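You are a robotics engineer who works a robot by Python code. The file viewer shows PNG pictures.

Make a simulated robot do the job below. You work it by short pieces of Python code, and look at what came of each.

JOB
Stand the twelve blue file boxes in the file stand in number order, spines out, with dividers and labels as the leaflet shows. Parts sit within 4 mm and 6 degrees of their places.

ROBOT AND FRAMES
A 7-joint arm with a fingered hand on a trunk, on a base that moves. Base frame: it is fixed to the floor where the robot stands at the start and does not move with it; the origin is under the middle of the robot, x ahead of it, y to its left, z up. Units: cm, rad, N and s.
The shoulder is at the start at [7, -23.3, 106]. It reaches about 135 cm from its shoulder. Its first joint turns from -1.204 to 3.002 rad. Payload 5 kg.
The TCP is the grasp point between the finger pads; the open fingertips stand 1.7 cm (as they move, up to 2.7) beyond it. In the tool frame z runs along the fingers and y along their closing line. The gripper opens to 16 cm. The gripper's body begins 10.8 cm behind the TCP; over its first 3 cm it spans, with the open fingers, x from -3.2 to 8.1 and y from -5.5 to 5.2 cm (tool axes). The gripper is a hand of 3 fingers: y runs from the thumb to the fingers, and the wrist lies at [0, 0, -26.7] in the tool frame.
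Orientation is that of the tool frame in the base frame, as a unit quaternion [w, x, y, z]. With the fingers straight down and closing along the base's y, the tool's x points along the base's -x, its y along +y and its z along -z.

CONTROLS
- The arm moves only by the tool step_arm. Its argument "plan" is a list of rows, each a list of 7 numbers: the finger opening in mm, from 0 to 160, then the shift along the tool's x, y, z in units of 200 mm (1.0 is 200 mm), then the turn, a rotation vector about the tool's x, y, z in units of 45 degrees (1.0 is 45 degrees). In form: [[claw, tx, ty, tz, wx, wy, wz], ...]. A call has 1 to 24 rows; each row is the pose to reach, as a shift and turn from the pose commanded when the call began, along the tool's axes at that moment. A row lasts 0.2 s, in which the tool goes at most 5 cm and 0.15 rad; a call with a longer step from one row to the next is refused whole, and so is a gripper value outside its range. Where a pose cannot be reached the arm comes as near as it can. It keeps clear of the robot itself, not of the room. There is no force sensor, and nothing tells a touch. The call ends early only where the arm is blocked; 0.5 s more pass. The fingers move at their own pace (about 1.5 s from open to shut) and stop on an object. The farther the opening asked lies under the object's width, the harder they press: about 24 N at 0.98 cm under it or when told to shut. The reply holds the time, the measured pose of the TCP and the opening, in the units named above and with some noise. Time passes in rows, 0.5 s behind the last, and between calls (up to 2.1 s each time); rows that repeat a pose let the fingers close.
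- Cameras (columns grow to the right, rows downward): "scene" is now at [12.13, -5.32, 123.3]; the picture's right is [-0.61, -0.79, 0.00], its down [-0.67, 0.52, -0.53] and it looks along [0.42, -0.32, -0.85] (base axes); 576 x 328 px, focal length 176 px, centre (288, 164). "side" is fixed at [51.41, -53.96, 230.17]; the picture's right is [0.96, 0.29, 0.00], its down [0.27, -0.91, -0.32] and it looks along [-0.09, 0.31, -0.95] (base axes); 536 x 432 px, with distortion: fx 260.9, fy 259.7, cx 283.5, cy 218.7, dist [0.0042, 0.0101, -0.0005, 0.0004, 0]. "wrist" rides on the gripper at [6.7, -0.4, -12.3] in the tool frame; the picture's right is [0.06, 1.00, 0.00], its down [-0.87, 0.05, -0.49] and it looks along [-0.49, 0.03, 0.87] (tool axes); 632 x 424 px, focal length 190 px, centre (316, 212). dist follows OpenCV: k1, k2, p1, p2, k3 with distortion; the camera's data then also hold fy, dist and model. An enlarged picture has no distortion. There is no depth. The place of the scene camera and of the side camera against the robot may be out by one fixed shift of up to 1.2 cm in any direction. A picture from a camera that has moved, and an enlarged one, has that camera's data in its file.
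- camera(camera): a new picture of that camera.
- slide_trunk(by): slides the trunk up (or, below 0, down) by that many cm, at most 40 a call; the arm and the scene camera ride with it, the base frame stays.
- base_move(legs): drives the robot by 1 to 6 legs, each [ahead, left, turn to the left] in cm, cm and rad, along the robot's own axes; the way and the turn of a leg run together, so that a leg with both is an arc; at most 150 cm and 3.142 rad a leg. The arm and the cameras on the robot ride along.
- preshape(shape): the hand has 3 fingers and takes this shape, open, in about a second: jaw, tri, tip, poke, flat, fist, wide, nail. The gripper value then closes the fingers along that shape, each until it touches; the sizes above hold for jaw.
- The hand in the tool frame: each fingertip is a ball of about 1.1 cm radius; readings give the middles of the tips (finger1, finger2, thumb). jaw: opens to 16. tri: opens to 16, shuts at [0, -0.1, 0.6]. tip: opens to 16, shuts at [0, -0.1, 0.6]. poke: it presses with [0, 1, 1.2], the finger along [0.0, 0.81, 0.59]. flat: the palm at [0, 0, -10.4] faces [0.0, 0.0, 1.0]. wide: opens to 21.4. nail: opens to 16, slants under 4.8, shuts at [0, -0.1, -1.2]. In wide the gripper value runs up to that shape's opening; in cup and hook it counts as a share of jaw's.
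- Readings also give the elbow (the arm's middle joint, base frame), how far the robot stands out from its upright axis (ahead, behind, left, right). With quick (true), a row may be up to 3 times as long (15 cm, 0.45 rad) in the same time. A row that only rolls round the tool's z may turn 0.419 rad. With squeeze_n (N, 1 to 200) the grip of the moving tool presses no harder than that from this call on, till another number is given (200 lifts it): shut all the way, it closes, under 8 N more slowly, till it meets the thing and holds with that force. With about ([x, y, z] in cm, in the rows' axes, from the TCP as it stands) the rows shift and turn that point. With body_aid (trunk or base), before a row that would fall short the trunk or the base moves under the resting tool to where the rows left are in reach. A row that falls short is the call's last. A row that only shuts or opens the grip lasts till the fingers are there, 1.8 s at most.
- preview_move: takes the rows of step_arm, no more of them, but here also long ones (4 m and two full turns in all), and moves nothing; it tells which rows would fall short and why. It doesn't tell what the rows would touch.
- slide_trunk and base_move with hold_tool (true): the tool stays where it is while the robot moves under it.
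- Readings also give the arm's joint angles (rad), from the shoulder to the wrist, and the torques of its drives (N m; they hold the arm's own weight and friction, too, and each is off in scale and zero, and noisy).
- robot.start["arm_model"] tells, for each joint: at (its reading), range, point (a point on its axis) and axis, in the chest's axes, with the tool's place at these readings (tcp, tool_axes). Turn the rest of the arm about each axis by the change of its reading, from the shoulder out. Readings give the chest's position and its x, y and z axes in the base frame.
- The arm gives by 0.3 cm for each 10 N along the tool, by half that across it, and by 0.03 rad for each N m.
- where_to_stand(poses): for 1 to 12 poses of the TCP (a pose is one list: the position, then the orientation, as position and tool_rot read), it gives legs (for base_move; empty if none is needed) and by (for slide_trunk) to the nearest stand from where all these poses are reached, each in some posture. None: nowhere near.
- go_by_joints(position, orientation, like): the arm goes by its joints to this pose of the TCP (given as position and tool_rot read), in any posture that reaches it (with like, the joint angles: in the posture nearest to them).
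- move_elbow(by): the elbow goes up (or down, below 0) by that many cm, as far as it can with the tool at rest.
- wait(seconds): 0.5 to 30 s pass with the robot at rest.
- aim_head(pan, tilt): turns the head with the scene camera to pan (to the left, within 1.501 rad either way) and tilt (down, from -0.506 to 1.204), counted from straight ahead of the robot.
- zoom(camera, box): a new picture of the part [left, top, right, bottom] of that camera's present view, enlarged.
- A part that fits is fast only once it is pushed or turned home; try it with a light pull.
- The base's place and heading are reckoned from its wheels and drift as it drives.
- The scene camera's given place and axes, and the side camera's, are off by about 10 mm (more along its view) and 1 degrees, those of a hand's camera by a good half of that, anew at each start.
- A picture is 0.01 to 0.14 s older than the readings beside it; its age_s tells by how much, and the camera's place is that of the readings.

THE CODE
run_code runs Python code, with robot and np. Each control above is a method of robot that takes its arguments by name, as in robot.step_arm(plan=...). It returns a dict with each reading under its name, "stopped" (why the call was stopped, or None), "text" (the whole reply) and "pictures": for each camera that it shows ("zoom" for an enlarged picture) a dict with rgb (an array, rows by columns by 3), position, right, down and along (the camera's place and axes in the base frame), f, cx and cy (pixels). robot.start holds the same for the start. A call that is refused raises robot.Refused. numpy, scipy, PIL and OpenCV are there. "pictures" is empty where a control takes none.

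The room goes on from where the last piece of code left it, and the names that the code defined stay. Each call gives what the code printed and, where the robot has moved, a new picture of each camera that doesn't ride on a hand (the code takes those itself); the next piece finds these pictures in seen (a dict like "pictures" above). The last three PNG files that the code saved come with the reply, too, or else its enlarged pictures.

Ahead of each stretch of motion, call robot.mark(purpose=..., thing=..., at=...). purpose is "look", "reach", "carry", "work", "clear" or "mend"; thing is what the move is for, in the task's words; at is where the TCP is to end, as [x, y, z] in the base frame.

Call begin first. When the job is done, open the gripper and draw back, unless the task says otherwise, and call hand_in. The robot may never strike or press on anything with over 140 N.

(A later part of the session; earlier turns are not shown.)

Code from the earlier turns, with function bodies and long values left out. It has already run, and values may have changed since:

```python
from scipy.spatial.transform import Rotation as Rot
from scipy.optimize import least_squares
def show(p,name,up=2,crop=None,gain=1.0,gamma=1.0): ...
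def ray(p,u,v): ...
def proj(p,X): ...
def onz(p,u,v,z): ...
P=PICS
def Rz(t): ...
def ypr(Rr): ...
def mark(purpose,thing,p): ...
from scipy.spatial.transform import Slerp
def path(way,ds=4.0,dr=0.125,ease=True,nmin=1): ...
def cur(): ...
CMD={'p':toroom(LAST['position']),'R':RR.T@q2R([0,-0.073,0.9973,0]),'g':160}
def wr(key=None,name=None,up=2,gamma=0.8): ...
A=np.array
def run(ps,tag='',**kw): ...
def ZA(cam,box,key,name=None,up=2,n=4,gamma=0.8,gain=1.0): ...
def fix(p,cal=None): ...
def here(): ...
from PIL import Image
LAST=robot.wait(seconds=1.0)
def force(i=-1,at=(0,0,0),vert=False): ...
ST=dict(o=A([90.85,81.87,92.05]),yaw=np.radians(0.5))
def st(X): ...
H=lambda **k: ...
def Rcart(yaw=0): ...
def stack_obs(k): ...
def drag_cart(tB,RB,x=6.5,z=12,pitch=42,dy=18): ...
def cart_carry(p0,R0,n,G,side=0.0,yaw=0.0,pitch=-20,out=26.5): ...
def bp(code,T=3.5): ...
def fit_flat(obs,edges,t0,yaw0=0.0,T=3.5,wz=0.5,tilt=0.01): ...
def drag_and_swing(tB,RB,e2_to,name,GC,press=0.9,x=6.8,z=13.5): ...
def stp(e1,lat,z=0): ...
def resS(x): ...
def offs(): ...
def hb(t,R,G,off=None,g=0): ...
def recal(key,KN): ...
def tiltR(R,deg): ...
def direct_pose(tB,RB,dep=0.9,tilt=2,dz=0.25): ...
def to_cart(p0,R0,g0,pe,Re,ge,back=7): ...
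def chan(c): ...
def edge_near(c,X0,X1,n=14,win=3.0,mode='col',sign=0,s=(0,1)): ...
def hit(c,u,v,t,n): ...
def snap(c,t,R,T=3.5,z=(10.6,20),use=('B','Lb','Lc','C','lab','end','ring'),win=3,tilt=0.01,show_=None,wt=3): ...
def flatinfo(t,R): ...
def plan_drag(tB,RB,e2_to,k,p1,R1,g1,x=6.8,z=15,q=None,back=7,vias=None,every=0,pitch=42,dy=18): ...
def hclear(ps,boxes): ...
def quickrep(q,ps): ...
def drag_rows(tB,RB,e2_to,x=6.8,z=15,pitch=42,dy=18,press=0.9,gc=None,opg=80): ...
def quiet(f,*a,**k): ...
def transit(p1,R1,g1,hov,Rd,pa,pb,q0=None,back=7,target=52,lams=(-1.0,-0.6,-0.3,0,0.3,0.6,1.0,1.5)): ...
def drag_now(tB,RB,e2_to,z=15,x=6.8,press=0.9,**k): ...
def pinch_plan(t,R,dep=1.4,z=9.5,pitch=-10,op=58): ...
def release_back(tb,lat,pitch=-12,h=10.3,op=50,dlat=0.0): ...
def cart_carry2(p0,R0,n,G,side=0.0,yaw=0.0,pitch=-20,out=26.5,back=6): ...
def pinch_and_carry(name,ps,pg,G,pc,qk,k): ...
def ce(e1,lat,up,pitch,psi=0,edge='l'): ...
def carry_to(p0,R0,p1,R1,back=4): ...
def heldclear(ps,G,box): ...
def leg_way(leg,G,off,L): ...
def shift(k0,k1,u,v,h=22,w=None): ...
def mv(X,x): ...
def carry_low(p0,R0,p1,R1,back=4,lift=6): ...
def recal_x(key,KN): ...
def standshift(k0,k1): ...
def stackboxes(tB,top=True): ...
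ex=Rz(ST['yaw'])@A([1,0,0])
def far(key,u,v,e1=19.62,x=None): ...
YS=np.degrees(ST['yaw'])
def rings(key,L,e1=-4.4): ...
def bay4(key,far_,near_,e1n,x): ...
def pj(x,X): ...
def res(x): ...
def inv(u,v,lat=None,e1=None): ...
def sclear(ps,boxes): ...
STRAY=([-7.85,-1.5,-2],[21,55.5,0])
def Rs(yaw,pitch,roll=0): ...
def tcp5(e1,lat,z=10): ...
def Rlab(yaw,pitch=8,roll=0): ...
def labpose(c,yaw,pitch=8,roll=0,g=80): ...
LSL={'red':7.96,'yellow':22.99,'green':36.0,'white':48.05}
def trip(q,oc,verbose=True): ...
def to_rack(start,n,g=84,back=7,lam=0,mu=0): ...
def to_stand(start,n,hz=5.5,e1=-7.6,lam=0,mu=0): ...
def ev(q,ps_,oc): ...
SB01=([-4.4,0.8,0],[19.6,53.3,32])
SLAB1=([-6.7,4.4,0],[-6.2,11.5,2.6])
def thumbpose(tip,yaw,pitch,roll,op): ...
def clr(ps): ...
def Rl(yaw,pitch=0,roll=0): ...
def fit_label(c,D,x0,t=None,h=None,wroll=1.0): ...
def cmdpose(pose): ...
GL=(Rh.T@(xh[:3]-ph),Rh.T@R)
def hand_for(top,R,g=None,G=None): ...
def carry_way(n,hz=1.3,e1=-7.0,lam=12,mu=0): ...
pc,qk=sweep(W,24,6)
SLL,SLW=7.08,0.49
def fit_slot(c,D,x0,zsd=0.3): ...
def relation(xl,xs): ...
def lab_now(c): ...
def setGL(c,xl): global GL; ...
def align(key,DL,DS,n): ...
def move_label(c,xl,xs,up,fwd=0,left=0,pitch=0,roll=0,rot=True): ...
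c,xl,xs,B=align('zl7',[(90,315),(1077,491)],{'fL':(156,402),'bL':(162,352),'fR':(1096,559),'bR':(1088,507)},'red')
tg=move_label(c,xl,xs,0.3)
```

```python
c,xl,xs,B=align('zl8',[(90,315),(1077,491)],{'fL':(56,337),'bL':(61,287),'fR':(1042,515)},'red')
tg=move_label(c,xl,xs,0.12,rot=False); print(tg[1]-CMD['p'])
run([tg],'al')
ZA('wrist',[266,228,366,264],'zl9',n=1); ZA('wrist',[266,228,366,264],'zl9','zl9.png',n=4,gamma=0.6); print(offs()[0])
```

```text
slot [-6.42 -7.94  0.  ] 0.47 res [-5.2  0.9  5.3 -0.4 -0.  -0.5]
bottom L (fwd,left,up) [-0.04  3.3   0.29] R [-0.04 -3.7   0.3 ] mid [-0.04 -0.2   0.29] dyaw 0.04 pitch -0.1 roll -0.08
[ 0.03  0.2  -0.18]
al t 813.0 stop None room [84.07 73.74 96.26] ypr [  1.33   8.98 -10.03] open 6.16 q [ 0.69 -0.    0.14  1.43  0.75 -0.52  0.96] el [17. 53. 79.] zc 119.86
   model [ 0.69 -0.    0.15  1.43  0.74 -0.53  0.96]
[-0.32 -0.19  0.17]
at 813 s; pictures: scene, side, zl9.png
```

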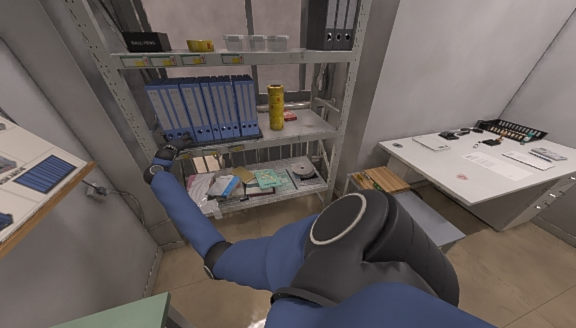

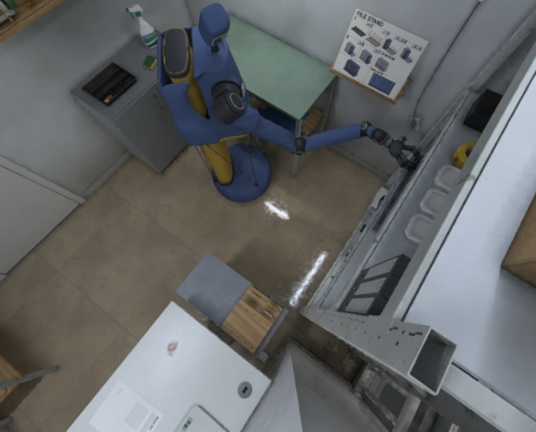

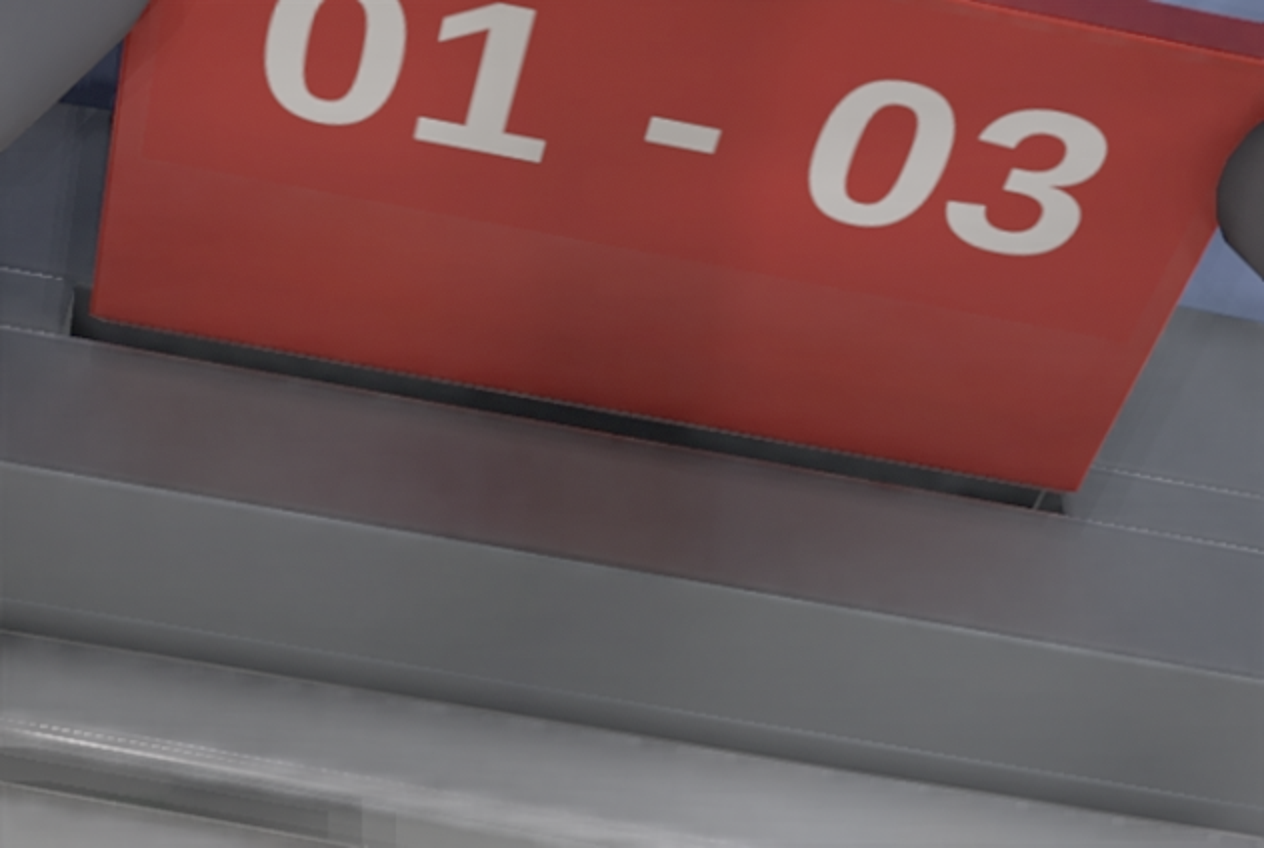

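```python
def fit_slot(c,D,x0,zsd=0.3):
    def res(x):
        R=Rl(x[3]); cn=lambda k:x[:3]+R@A([(-1 if k[0]=='f' else 1)*SLW/2,(1 if k[1]=='L' else -1)*SLL/2,0]); out=[]
        for k,u in D.items():
            if k[1] in 'LR': out+=list(proj(c,cn(k))[0]*2-A(u))
            else:
                a,b=proj(c,cn(k[0]+'L'))[0]*2,proj(c,cn(k[0]+'R'))[0]*2; d=(b-a)/np.linalg.norm(b-a); out.append((A(u)-a)@A([-d[1],d[0]]))
        return np.r_[out,(x[2]-x0[2])/zsd]
    o=least_squares(res,x0); print('slot',st(o.x[:3]),round(o.x[3]-YS,2),'res',o.fun[:-1].round(1)); return o.x
align('zl7',[(90,315),(1077,491)],{'f1':(156,402),'bL':(162,352),'fR':(1096,559),'bR':(1088,507)},'red')
c,xl,xs,B=align('zl9',[(90,315),(1077,491)],{'f1':(70,335),'bL':(73,284),'fR':(1066,513)},'red')
def ends(key,name,boxes,gamma=0.5,up=6):
    ims=[]
    for b in boxes:
        show(P[key],'_t.png',up,crop=[int(v/2) for v in b],gamma=gamma,gain=1.3); ims.append(Image.open('_t.png').copy())
    W_=sum(i.width for i in ims); o=Image.new('RGB',(W_,max(i.height for i in ims))); x=0
    for i in ims: o.paste(i,(x,0)); x+=i.width
    o.save(name)
ends('zl9','ends.png',[(10,240,210,400),(980,420,1180,580)])
```

```text
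slot [-6.51 -7.91  0.  ] 0.55 res [-0.9  0.2 -0.9  0.1 -0.1 -0.2  0.1]
bottom L (fwd,left,up) [-0.28  4.01  1.05] R [-0.34 -2.99  1.03] mid [-0.31  0.51  1.04] dyaw -0.47 pitch 0.3 roll 0.18
slot [-6.58 -7.88  0.02] 0.53 res [-1.6  0.4 -1.6 -0.1 -0. ]
bottom L (fwd,left,up) [0.14 3.37 0.04] R [ 0.14 -3.63  0.04] mid [ 0.14 -0.13  0.04] dyaw -0.02 pitch -0.1 roll -0.02
at 813 s; pictures: _t.png, ends.png
```

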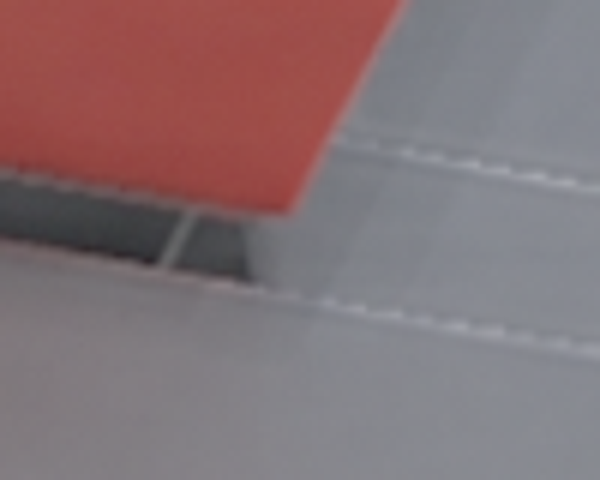

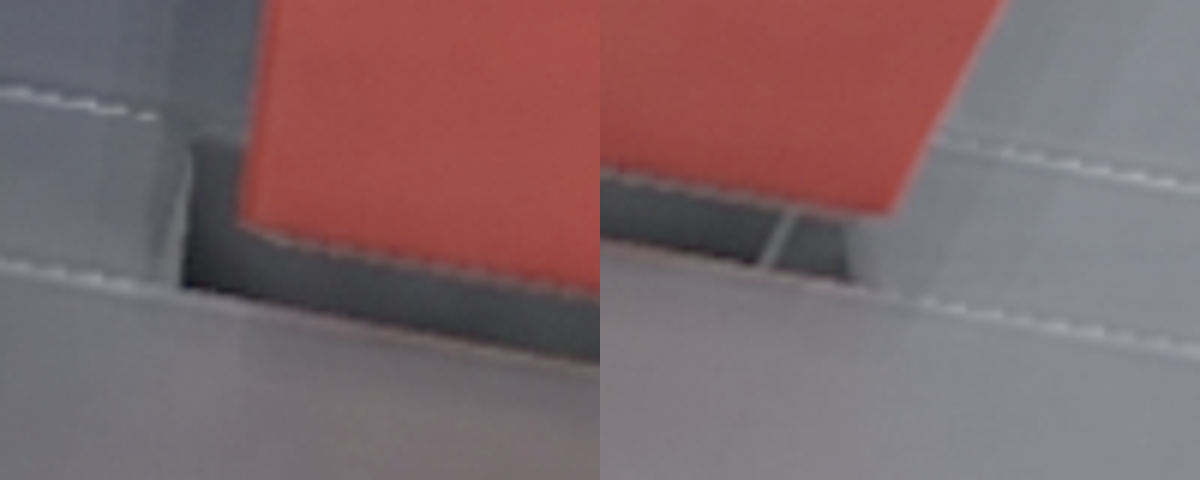

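```python
def tweak(f,l,u,key,n=1,**kw):
    g0,p0,R0=here(); d=Rl(YS)@A([f,l,u]); run([(g0,p0+d*(i+1)/n,R0) for i in range(n)],'tw',**kw)
    ZA('wrist',[266,228,366,264],key,n=1); ZA('wrist',[266,228,366,264],key,key+'.png',n=4,gamma=0.6); print(offs()[0],force(-1)[0])
tweak(-0.12,0.12,-0.07,'zl10')
```

```text
tw t 813.7 stop None room [83.81 74.   96.15] ypr [ 1.36  8.85 -9.85] open 6.16 q [ 0.69 -0.    0.14  1.43  0.75 -0.52  0.96] el [17. 53. 79.] zc 119.86
   model [ 0.69 -0.    0.15  1.43  0.74 -0.53  0.96]
[-0.19 -0.34  0.21] [0.4 0.4 0.5]
at 814 s; pictures: scene, side, zl10.png
```

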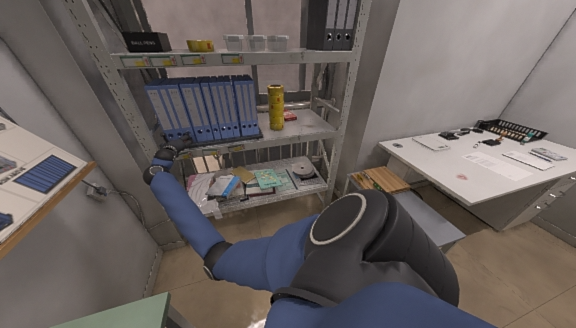

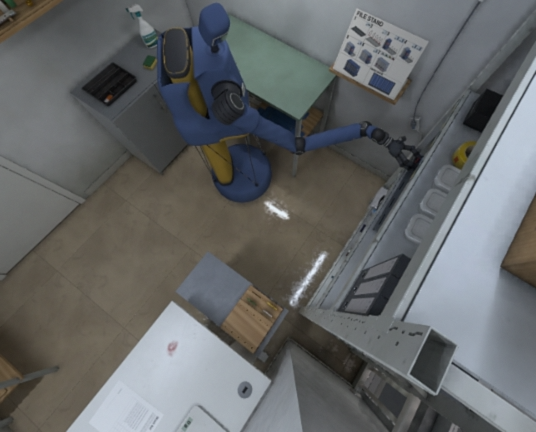

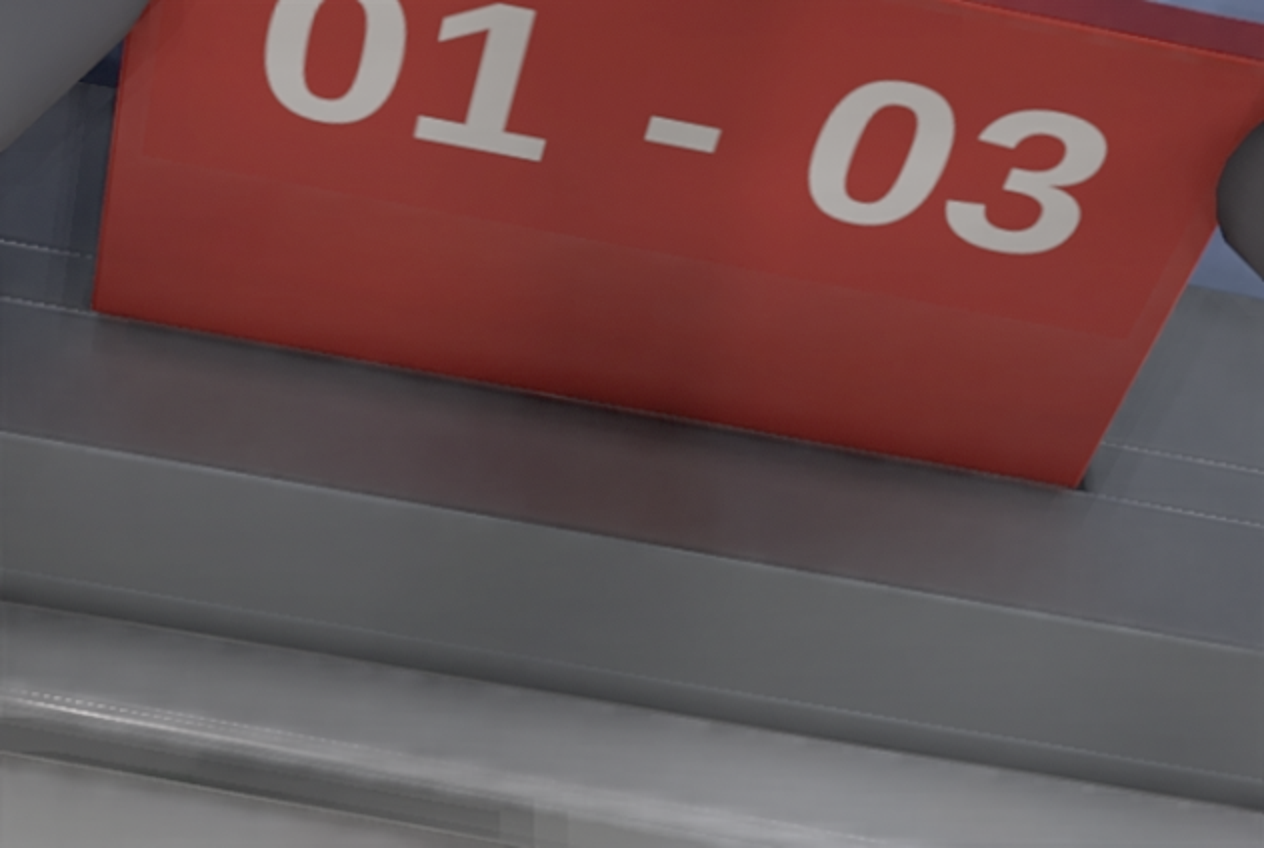

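```python
tweak(0.05,-0.02,-0.5,'zl11',n=2)
```

```text
tw t 814.4 stop None room [83.89 73.89 95.62] ypr [ 1.26  8.99 -9.96] open 6.16 q [ 0.69 -0.01  0.15  1.43  0.75 -0.52  0.96] el [17. 53. 79.] zc 119.86
   model [ 0.68 -0.    0.15  1.43  0.74 -0.52  0.97]
[-0.22 -0.24  0.24] [ 0.  -0.4 -0.3]
at 814 s; pictures: scene, side, zl11.png
```

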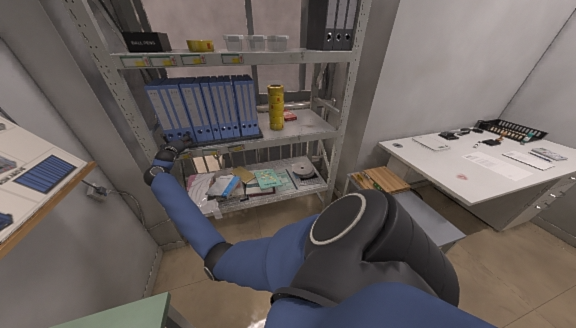

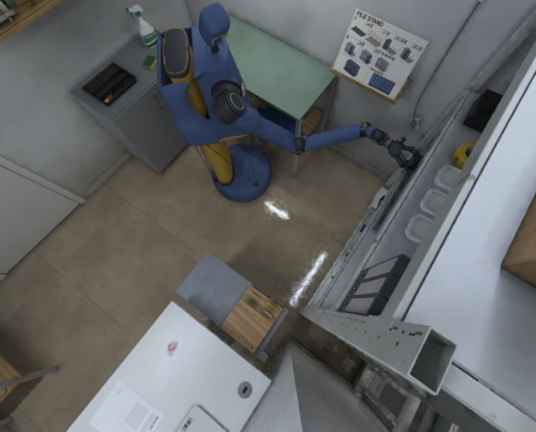

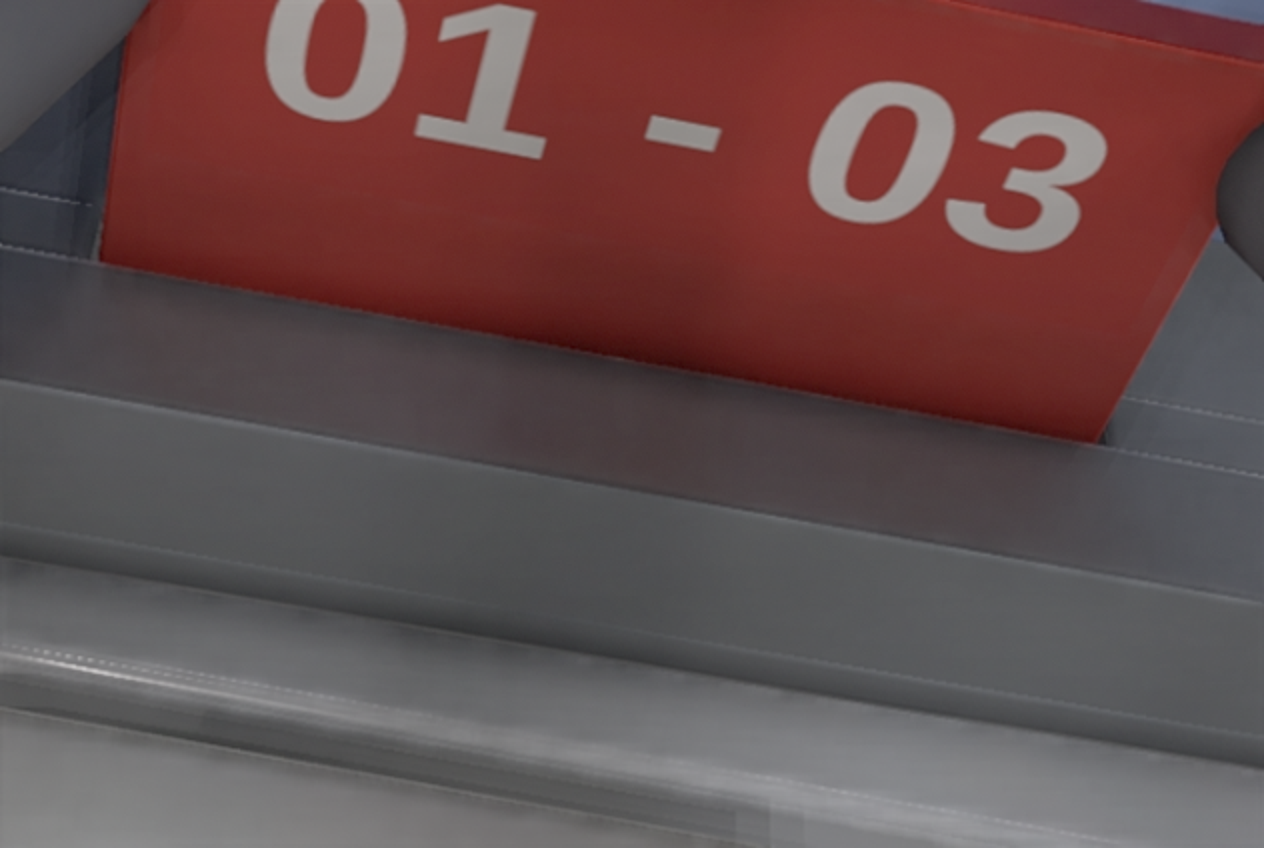

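```python
tweak(0.06,0.0,-1.1,'zl12',n=3)
print(LAST['fingertips']); ZA('wrist',[220,160,410,270],'zl13','zl13.png',n=2,gamma=0.6)
```

```text
tw t 815.5 stop None room [83.73 74.04 94.63] ypr [ 1.45  8.76 -9.9 ] open 6.15 q [ 0.68 -0.01  0.15  1.42  0.74 -0.5   0.98] el [16. 53. 79.] zc 119.95
   model [ 0.68 -0.    0.15  1.42  0.73 -0.51  0.98]
[ 0.   -0.39  0.13] [-1.4 -0.3  4.5]
[[1.54, 3.68, 0.65], [-1.52, 4.46, 0.58], [0.03, -4.2, 0.36]]
at 815 s; pictures: scene, side, zl12.png, zl13.png
```

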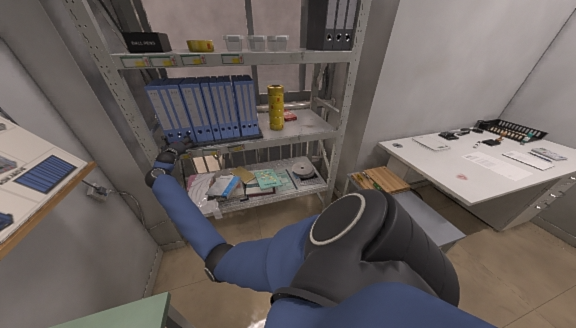

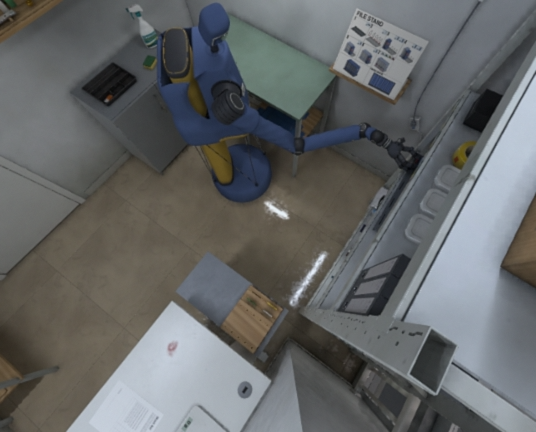

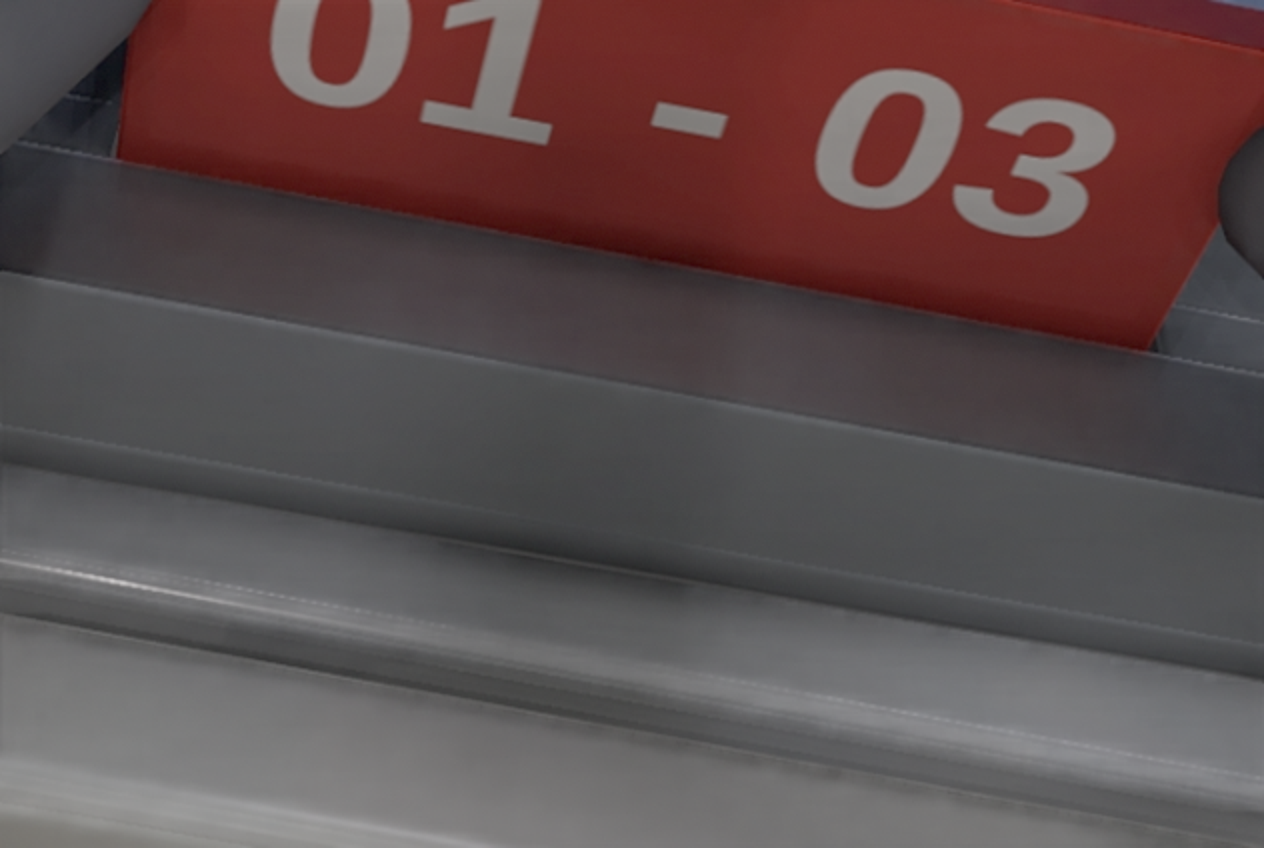

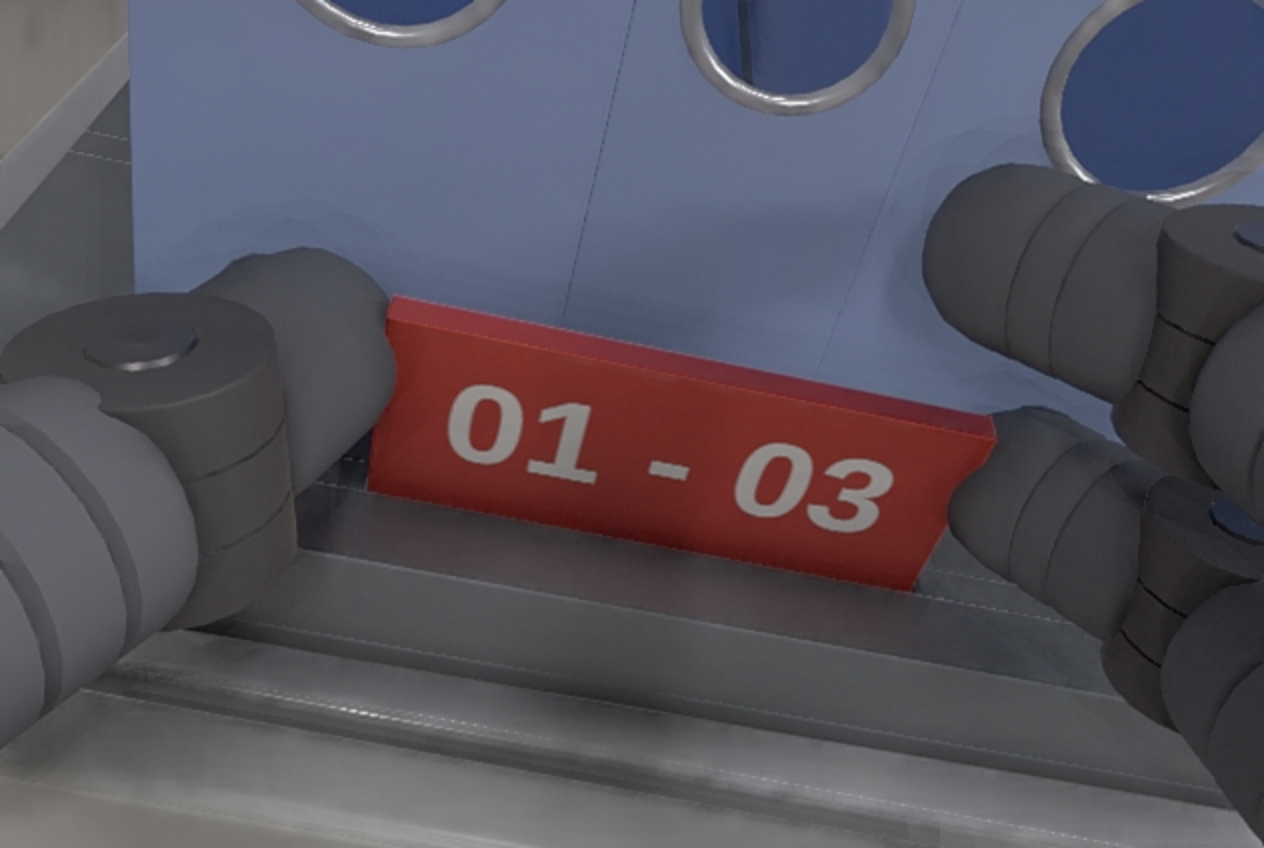

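```python
c=fix(P['zl13'])
x_=fit_label(c,{'TfL':(387,316),'TbL':(393,295),'TfR':(996,438),'TbR':(991,416),'BfL':(368,489),'BfR':(912,590)},lab_now(c),t=0.4,wroll=10); print(st(x_[:3]))
wr('w119'); wr('w119','w119.png',gamma=0.6)
ZA('wrist',[200,0,300,200],'zd1w','zd1w.png',n=3,gamma=0.6)
```

```text
label [84.24 73.73 94.65  1.63 -3.06 -0.48  0.4   2.72] res 0.7
[-6.58 -7.78  2.6 ]
at 815 s; pictures: w119.png, zd1w.png
```

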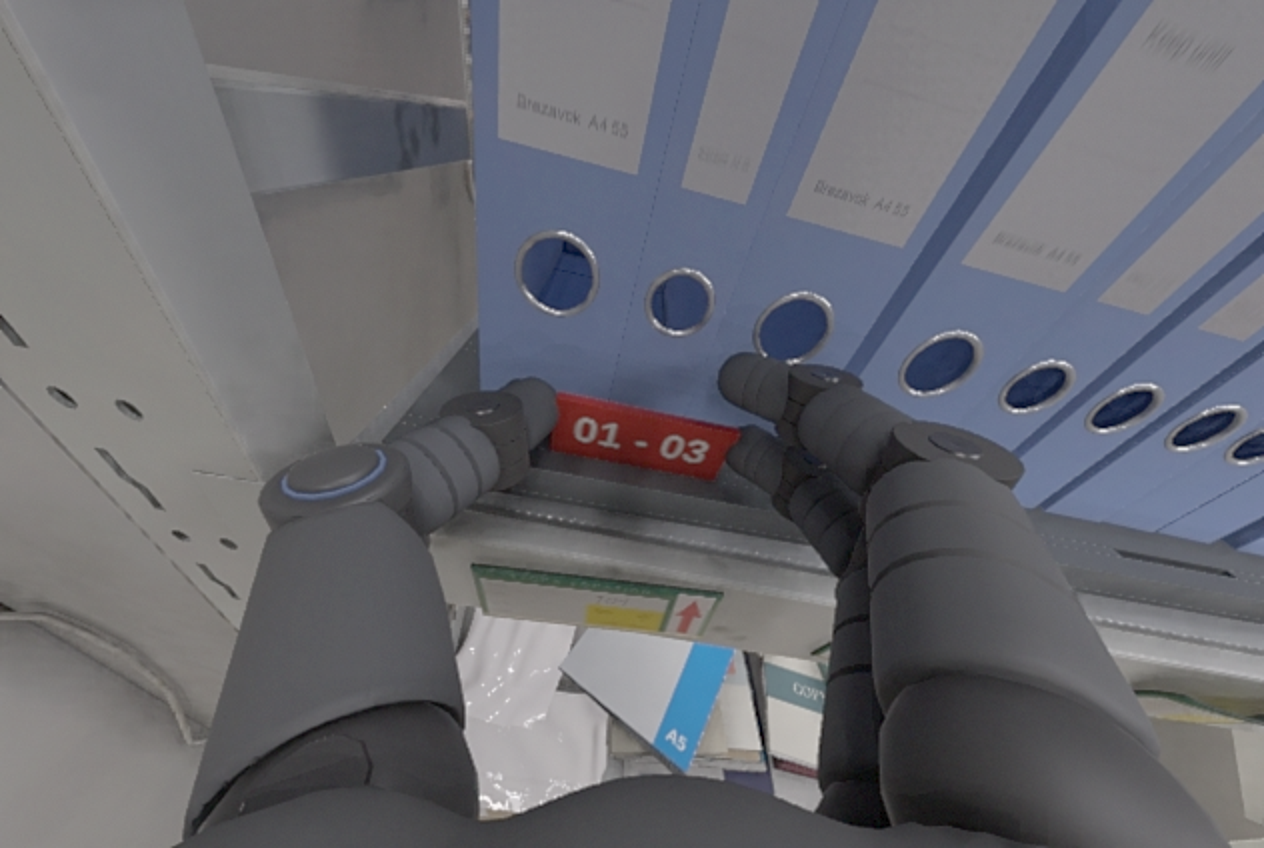

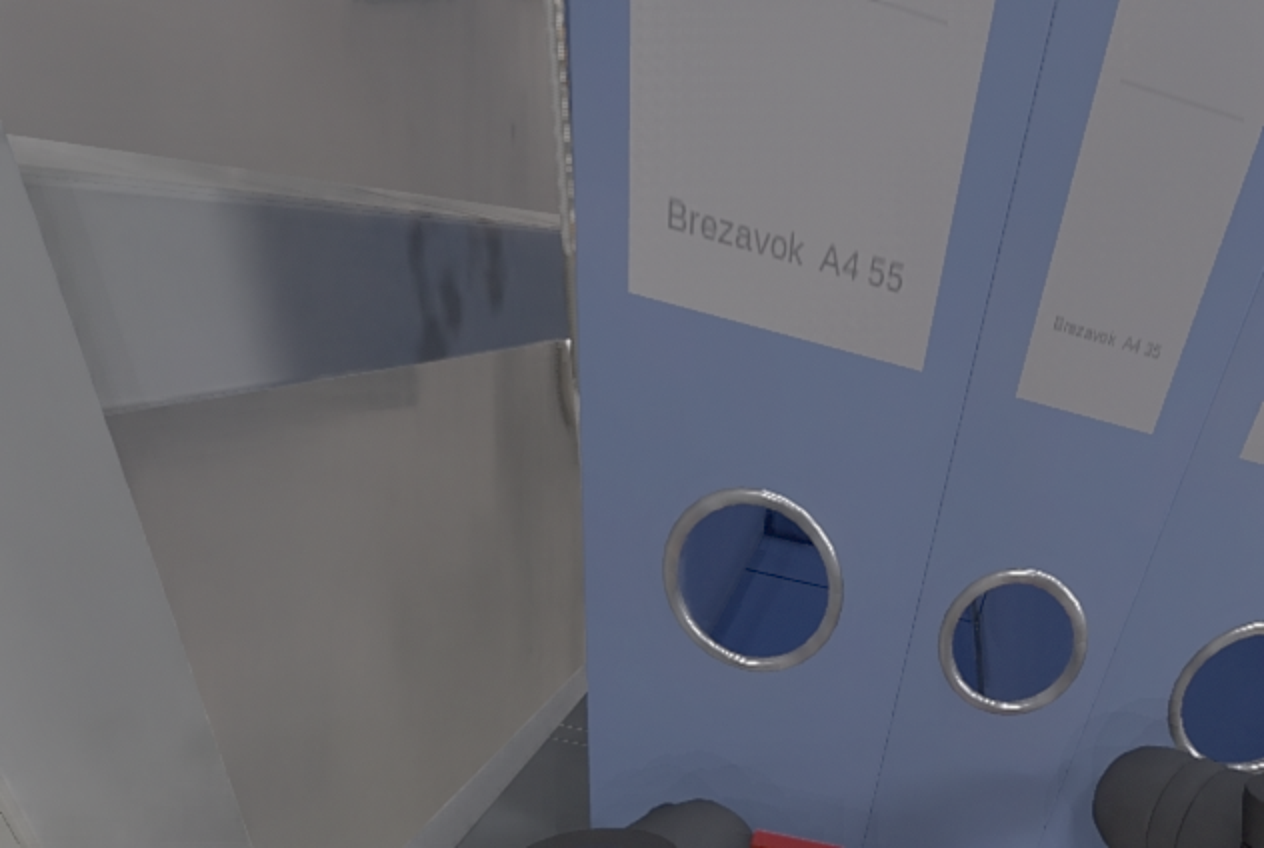

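```python
c=fix(P['w119'])
def hz(c,u,v):
    o,d=ray(c,u/2,v/2); o=st(o); d=d@Rz(ST['yaw']); return o,d/abs(d[0])
print('cam',st(c['position']))
for n,L in {'front':[(10,0),(130,235),(250,468)],'back':[(187,0),(260,220),(334,440)]}.items():
    print(n,[hz(c,u,v)[1].round(3) for u,v in L])
print('shelf pt',st(onz(c,255/2,478/2,90.1)),st(onz(c,336/2,445/2,90.1)))
cz=fix(P['zd1w'])
for u,v in [(551,5),(560,200),(572,400)]: print('wire left edge',st(hit(cz,u,v,stp(0,0),ex)))
for u,v in [(568,5),(590,800)]: print('box edge',st(hit(cz,u,v,stp(-4.33,0),ex)))
print('brace',[st(hit(c,u,v,stp(0,-4.3),Rz(ST['yaw'])@A([0,1,0]))) for u,v in [(215,85),(251,194),(466,106),(468,160),(208,65)]])
ZA('scene',[135,120,175,160],'zp','zp.png',up=2,gamma=0.7)
show(P['w112'],'a.png',4,crop=[0,90,160,270],gamma=0.6)
```

```text
cam [-18.08  -5.63  10.74]
front [array([ 1.  ,  1.21, -0.08]), array([ 1.  ,  1.22, -0.5 ]), array([ 1.  ,  1.25, -1.35])]
back [array([ 1.  ,  0.88, -0.01]), array([ 1.  ,  0.88, -0.38]), array([ 1.  ,  0.88, -1.11])]
shelf pt [-9.06  5.63 -1.95] [-6.86  4.25 -1.95]
wire left edge [ 0.    1.18 12.53]
wire left edge [ 0.    1.13 10.2 ]
wire left edge [0.   1.02 7.21]
box edge [-4.33 -0.65 12.15]
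box edge [-4.33 -0.71  1.02]
brace [array([-6.76,  4.3 ,  9.28]), array([-6.79,  4.3 ,  7.06]), array([8.39, 4.3 , 9.46]), array([8.43, 4.3 , 6.99]), array([-6.77,  4.3 ,  9.62])]
at 815 s; pictures: zp.png, a.png
```

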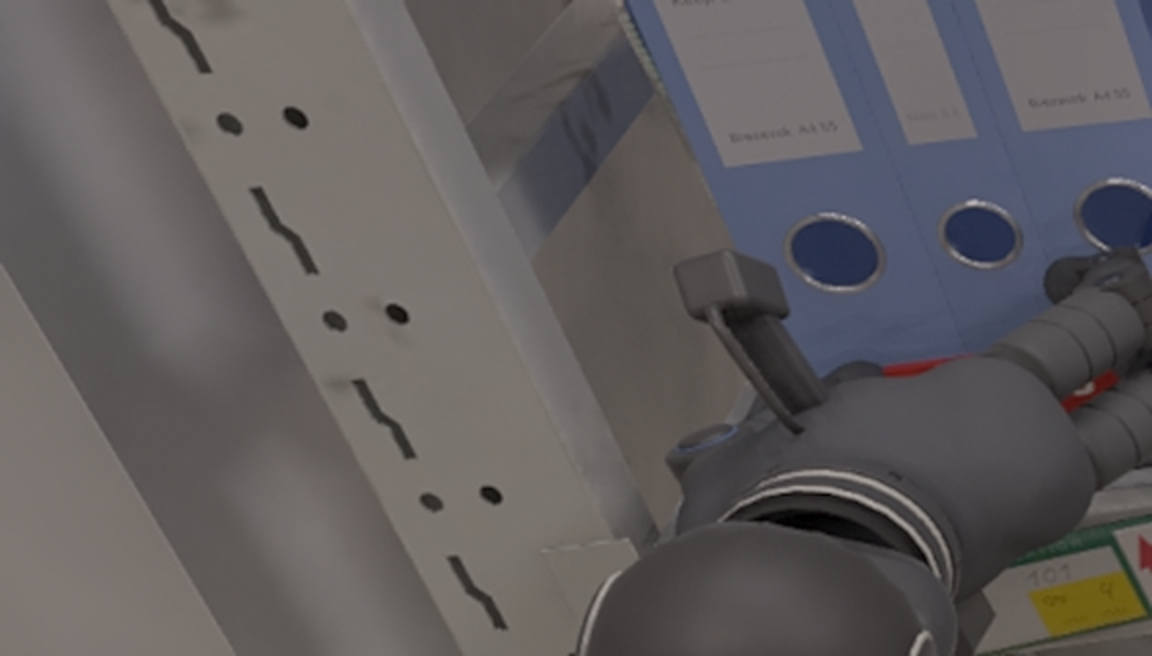

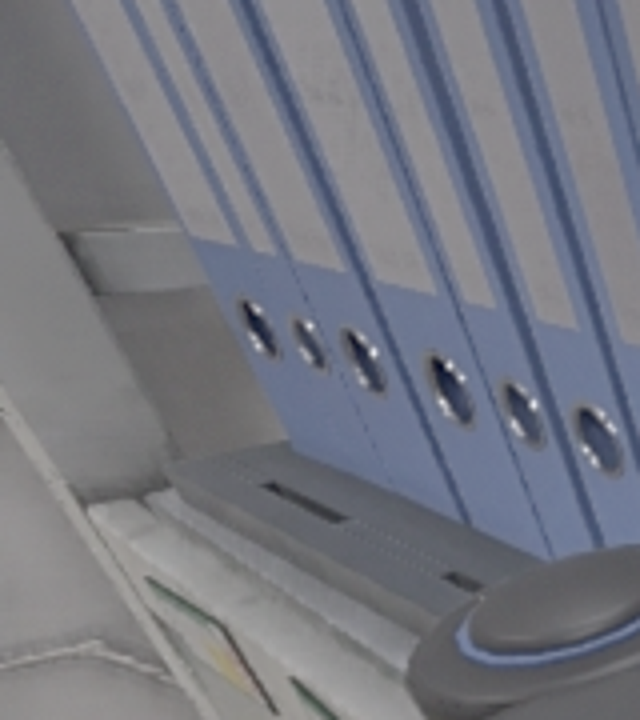

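```python
c2=fix(P['w112'])
def isect(a,b):
    (o1,d1),(o2,d2)=a,b; s=np.linalg.solve(np.c_[d1[:2],-d2[:2]],(o2-o1)[:2]); return (o1+d1*s[0])[:2].round(2)
print('front',isect(hz(c,130,235),hz(c2,20,402)),'back',isect(hz(c,260,220),hz(c2,43,327)))
SPOST=([-10.4,-12,-50],[-5.6,-4.0,100]); SBRACE=([-6,-7.5,6.8],[40,-4.5,9.8]); SBEAM=([-10.6,-5,-8],[30,120,-1.9])
def clr(ps): return sclear(ps,[SB01,STRAY,SLAB1,SPOST,SBRACE,SBEAM]).min()
res_=[]
for roll in (-30,-45,-60,-75):
  for op in (14,16):
    for yaw in (-6,-3,0,3,6):
      for pitch in (-20,-28,-36,-44):
        ps_=[thumbpose((-1.2,-1.85,13),yaw,pitch,roll,op),thumbpose((-0.3,-1.05,13),yaw,pitch,roll,op)]
        res_.append((round(float(clr(ps_)),2),roll,op,yaw,pitch,[float(sclear(ps_,[b]).min()) for b in (SB01,SPOST)]))
res_.sort(reverse=True)
for r in res_[:14]: print(r)
```

```text
front [-9.94  4.31] back [-6.82  4.27]
(0.37, -45, 16, 0, -36, [0.37, 0.39])
(0.36, -60, 14, 3, -28, [0.39, 0.36])
(0.35, -60, 16, 0, -28, [0.42, 0.35])
(0.35, -60, 16, 0, -36, [0.4, 0.35])
(0.31, -45, 16, 0, -28, [0.31, 0.39])
(0.31, -75, 14, 3, -28, [0.31, 0.45])
(0.3, -75, 16, 0, -20, [0.44, 0.3])
(0.3, -75, 16, 0, -28, [0.44, 0.3])
(0.3, -75, 16, 0, -36, [0.42, 0.3])
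(0.24, -75, 16, 3, -20, [0.24, 0.64])
(0.22, -45, 14, 3, -36, [0.22, 0.26])
(0.22, -75, 16, 3, -28, [0.22, 0.62])
(0.21, -75, 16, 3, -36, [0.21, 0.6])
(0.19, -60, 16, 3, -28, [0.19, 0.67])
at 815 s; pictures: none, as the robot has not moved
```

```python
SPOST=([-10.2,-12,-50],[-6.7,-4.25,100])
res_=[]
for roll in (-25,-35,-45,-60):
  for op in (14,16):
    for yaw in (-10,-7,-4,-1,2):
      for pitch in (-15,-22,-29,-36):
        ps_=[thumbpose((-1.0,-2.1,13),yaw,pitch,roll,op),thumbpose((-0.3,-1.0,13),yaw,pitch,roll,op)]
        res_.append((round(float(clr(ps_)),2),roll,op,yaw,pitch,[float(sclear(ps_,[b]).min()) for b in (SB01,SPOST)]))
res_.sort(reverse=True)
for r in res_[:16]: print(r)
```

```text
(0.32, -35, 16, -1, -36, [0.38, 0.32])
(0.3, -45, 16, -1, -36, [0.4, 0.3])
(0.29, -45, 16, -1, -29, [0.42, 0.29])
(0.26, -60, 14, 2, -29, [0.41, 0.26])
(0.25, -60, 16, -1, -36, [0.42, 0.25])
(0.24, -60, 16, -1, -22, [0.44, 0.24])
(0.24, -60, 16, -1, -29, [0.44, 0.24])
(0.23, -60, 14, 2, -36, [0.23, 0.3])
(0.22, -60, 16, 2, -29, [0.22, 0.56])
(0.21, -45, 14, 2, -36, [0.31, 0.21])
(0.21, -60, 16, 2, -36, [0.21, 0.55])
(0.19, -45, 16, 2, -36, [0.19, 0.59])
(0.03, -35, 16, -4, -36, [0.57, 0.03])
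(0.03, -60, 14, -1, -36, [0.46, 0.03])
(0.01, -60, 16, 2, -22, [0.01, 0.57])
(-0.0, -45, 16, 2, -29, [-0.0, 0.6])
at 815 s; pictures: none, as the robot has not moved
```

```python
TP=(-1,-30,-45,16); o=offs()
def tpose(e1,lat,z=13): 
    g,p,R=thumbpose((e1,lat,z),*TP); return (g,p+o[0],o[1]@R)
g0,p0,R0=here(); sb=tpose(-5.0,-1.8)
Rm=Slerp([0,1],Rot.from_matrix([R0,sb[2]]))
way=[(84,p0,R0),(86,p0+A([-3.2,0,0.6]),R0),(125,p0+A([-8.5,0.5,7]),Rm(0.5).as_matrix()),(160,sb[1]+A([-4.5,-0.8,-0.8]),Rm(0.95).as_matrix()),sb]
ps=[(84,p0,R0)]+path(way,ds=2.6,dr=0.11)
act=[(g,p-o[0],o[1].T@R) for g,p,R in ps]
for n,b in (('box',SB01),('post',SPOST),('label',SLAB1),('beam',SBEAM),('tray',STRAY)): print(n,sclear(act,[b]))
print([round(g) for g,p,R in ps]); print(ev(A(LAST['joint angles']),ps+path([sb,tpose(-1,-2.1)]),None))
act2=[thumbpose((e,l,13),*TP) for e,l in [(-5,-1.8),(-3,-2.0),(-1,-2.1),(-0.6,-1.5),(-0.3,-1.0)]]
for n,b in (('box',SB01),('post',SPOST),('label',SLAB1),('brace',SBRACE)): print(n,sclear(act2,[b]))
```

```text
box [0.63 1.84 4.13 6.1  7.44 8.32 8.56 8.11 7.33 6.27 4.99 3.16 1.84 1.52]
post [3.3  3.94 4.54 4.74 4.81 4.94 4.8  4.22 3.4  2.5  1.86 1.27 1.08 0.71]
label [ 0.34  0.7   2.58  4.6   6.07  7.26  8.01  8.42  9.12  9.97 10.35  9.84  8.87  8.44]
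beam [ 2.34  2.47  2.96  3.62  4.92  6.34  7.54  8.67  9.86 10.66 10.55 10.08  9.81  9.72]
tray [ 0.44  0.57  2.03  3.56  5.17  6.57  7.55  8.26  9.35 10.38 10.5   9.5   8.68  8.31]
[84, 85, 87, 96, 105, 114, 123, 132, 140, 149, 158, 160, 160, 160]
(array([ 0.76,  0.2 , -0.14,  1.18,  0.74,  0.1 ,  0.73]), {'n': 17, 'sw': 7, 'marg': 0.38, 'j': 2, 'err': 0.0, 'body': 4.8, 'arm': (7.0, 'green'), 'hand': (2.1, 'mid')})
box [1.52 1.65 1.53 0.92 0.41]
post [0.71 0.39 0.29 0.89 1.41]
label [8.44 7.91 7.47 7.06 6.75]
brace [2.14 1.41 0.73 1.19 1.65]
at 815 s; pictures: none, as the robot has not moved
```

```python
mark('clear','red label 01-03',ps[2][1]); run(ps[:1],'relred')
mark('reach','divider',sb[1]); run(ps[1:],'tod1')
ph,Rh=cur(); print([st(ph+Rh@A(t)) for t in LAST['fingertips']],offs()[0])
wr('w120'); wr('w120','w120.png',gamma=0.7)
ZA('scene',[135,105,185,160],'zp2','zp2.png',up=2,gamma=0.7)
```

```text
relred t 816.6 stop None room [83.86 73.88 94.45] ypr [  1.33   8.98 -10.03] open 8.3 q [ 0.68 -0.01  0.15  1.42  0.74 -0.5   0.97] el [16. 53. 79.] zc 119.94
   model [ 0.68 -0.    0.15  1.42  0.72 -0.5   0.98]
tod1 t 819.8 stop None room [ 82.03  76.81 110.47] ypr [  0.65 -30.01 -45.14] open 16.0 q [ 0.7   0.18 -0.15  1.3   0.77  0.07  0.67] el [23. 46. 80.] zc 119.98
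   model [ 0.69  0.19 -0.15  1.3   0.76  0.06  0.68]
[array([-11.99,  -9.9 ,  25.17]), array([-10.97, -12.05,  23.36]), array([-4.88,  1.81, 13.03])] [-0.12 -0.39  0.09]
at 820 s; pictures: scene, side, w120.png, zp2.png
```

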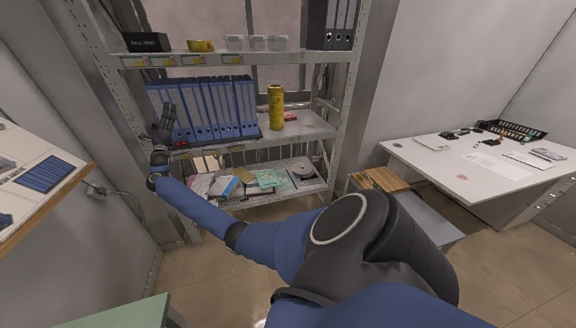

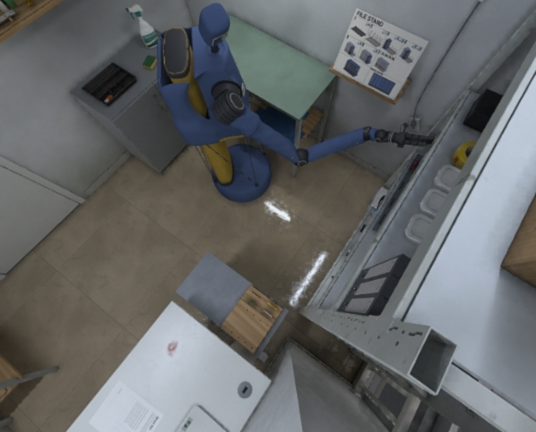

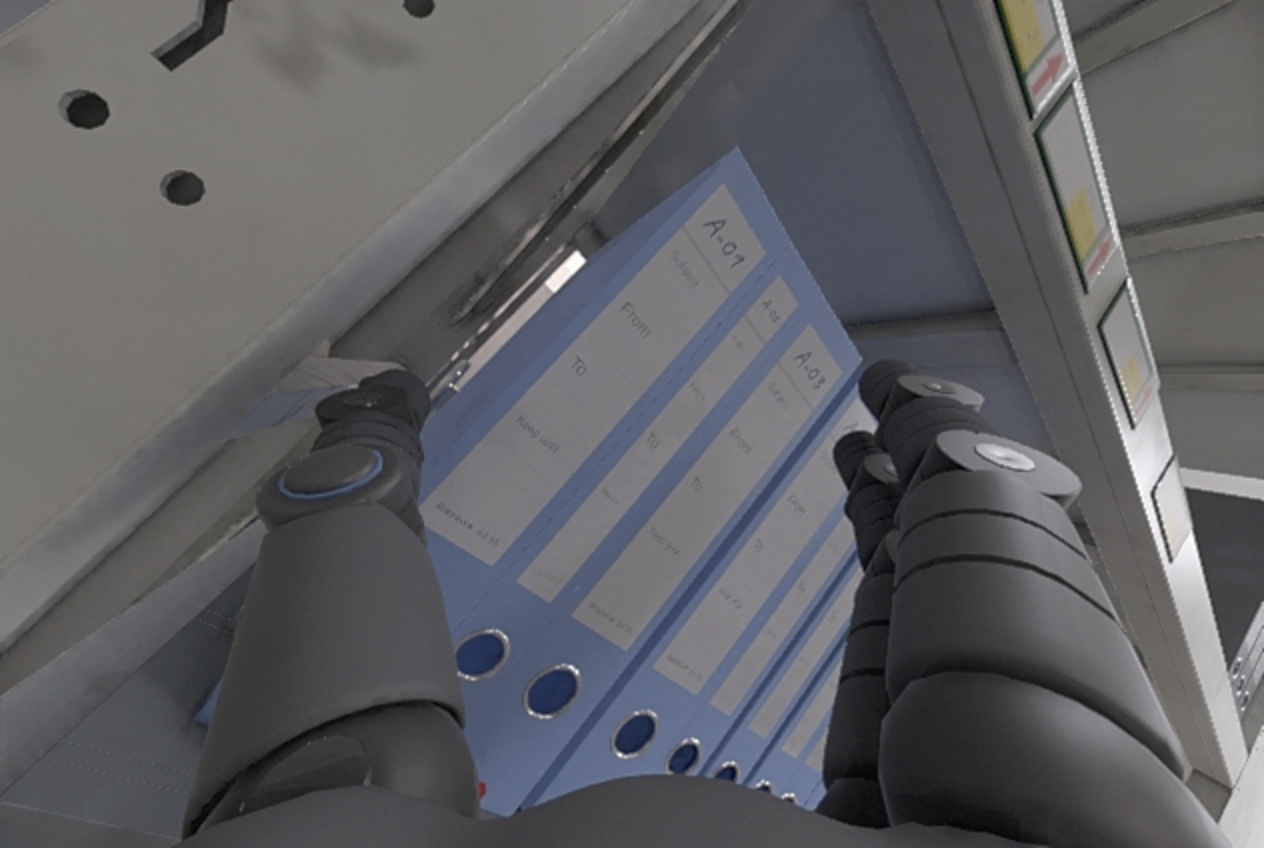

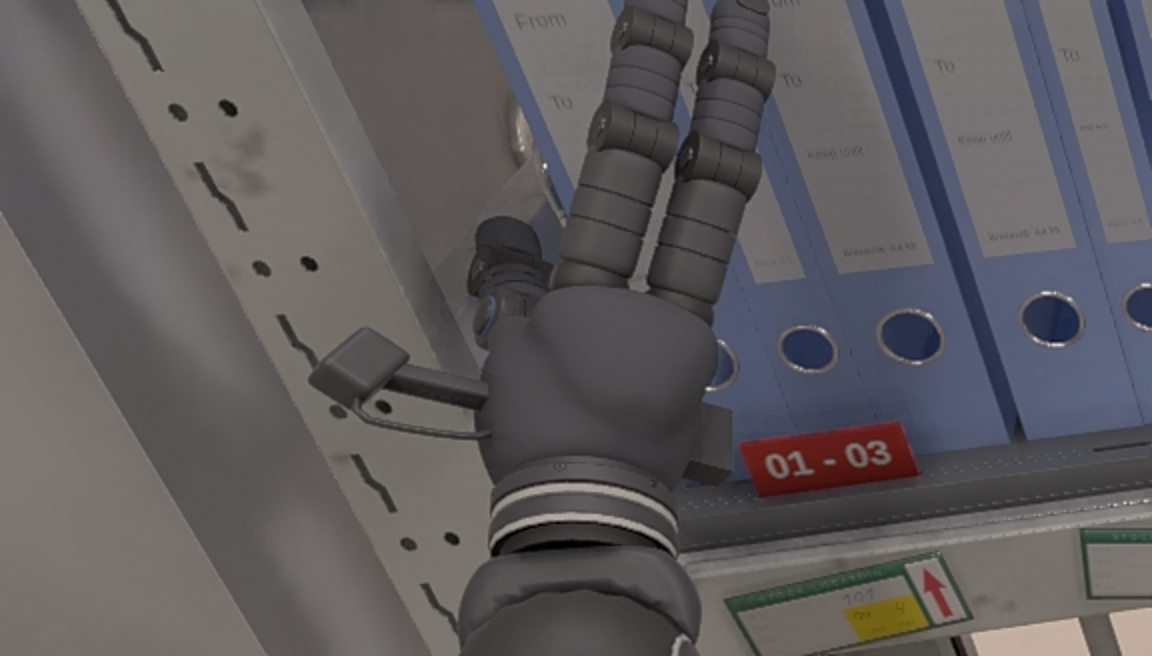

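```python
ZA('wrist',[170,150,270,230],'zt','zt.png',n=4,gamma=0.55)
c=fix(P['w120']); print('cam',st(c['position']))
print('box edge',[st(hit(c,u,v,stp(-4.33,0),ex)) for u,v in [(737,147),(421,503)]])
print('post front',[st(hit(c,u,v,stp(-10,0),ex)) for u,v in [(630,0),(0,575)]],'back',[st(hit(c,u,v,stp(-6.8,0),ex)) for u,v in [(700,0),(0,650)]])
```

```text
cam [-21.2    0.67  15.77]
box edge [array([-4.33, -0.87, 31.93]), array([-4.33, -1.62, 10.17])]
post front [array([-10.  ,   4.35,  25.96]), array([-10.  ,   4.1 ,   6.55])] back [array([-6.8,  4. , 31.5]), array([-6.8 ,  3.9 ,  2.23])]
at 820 s; pictures: zt.png
```

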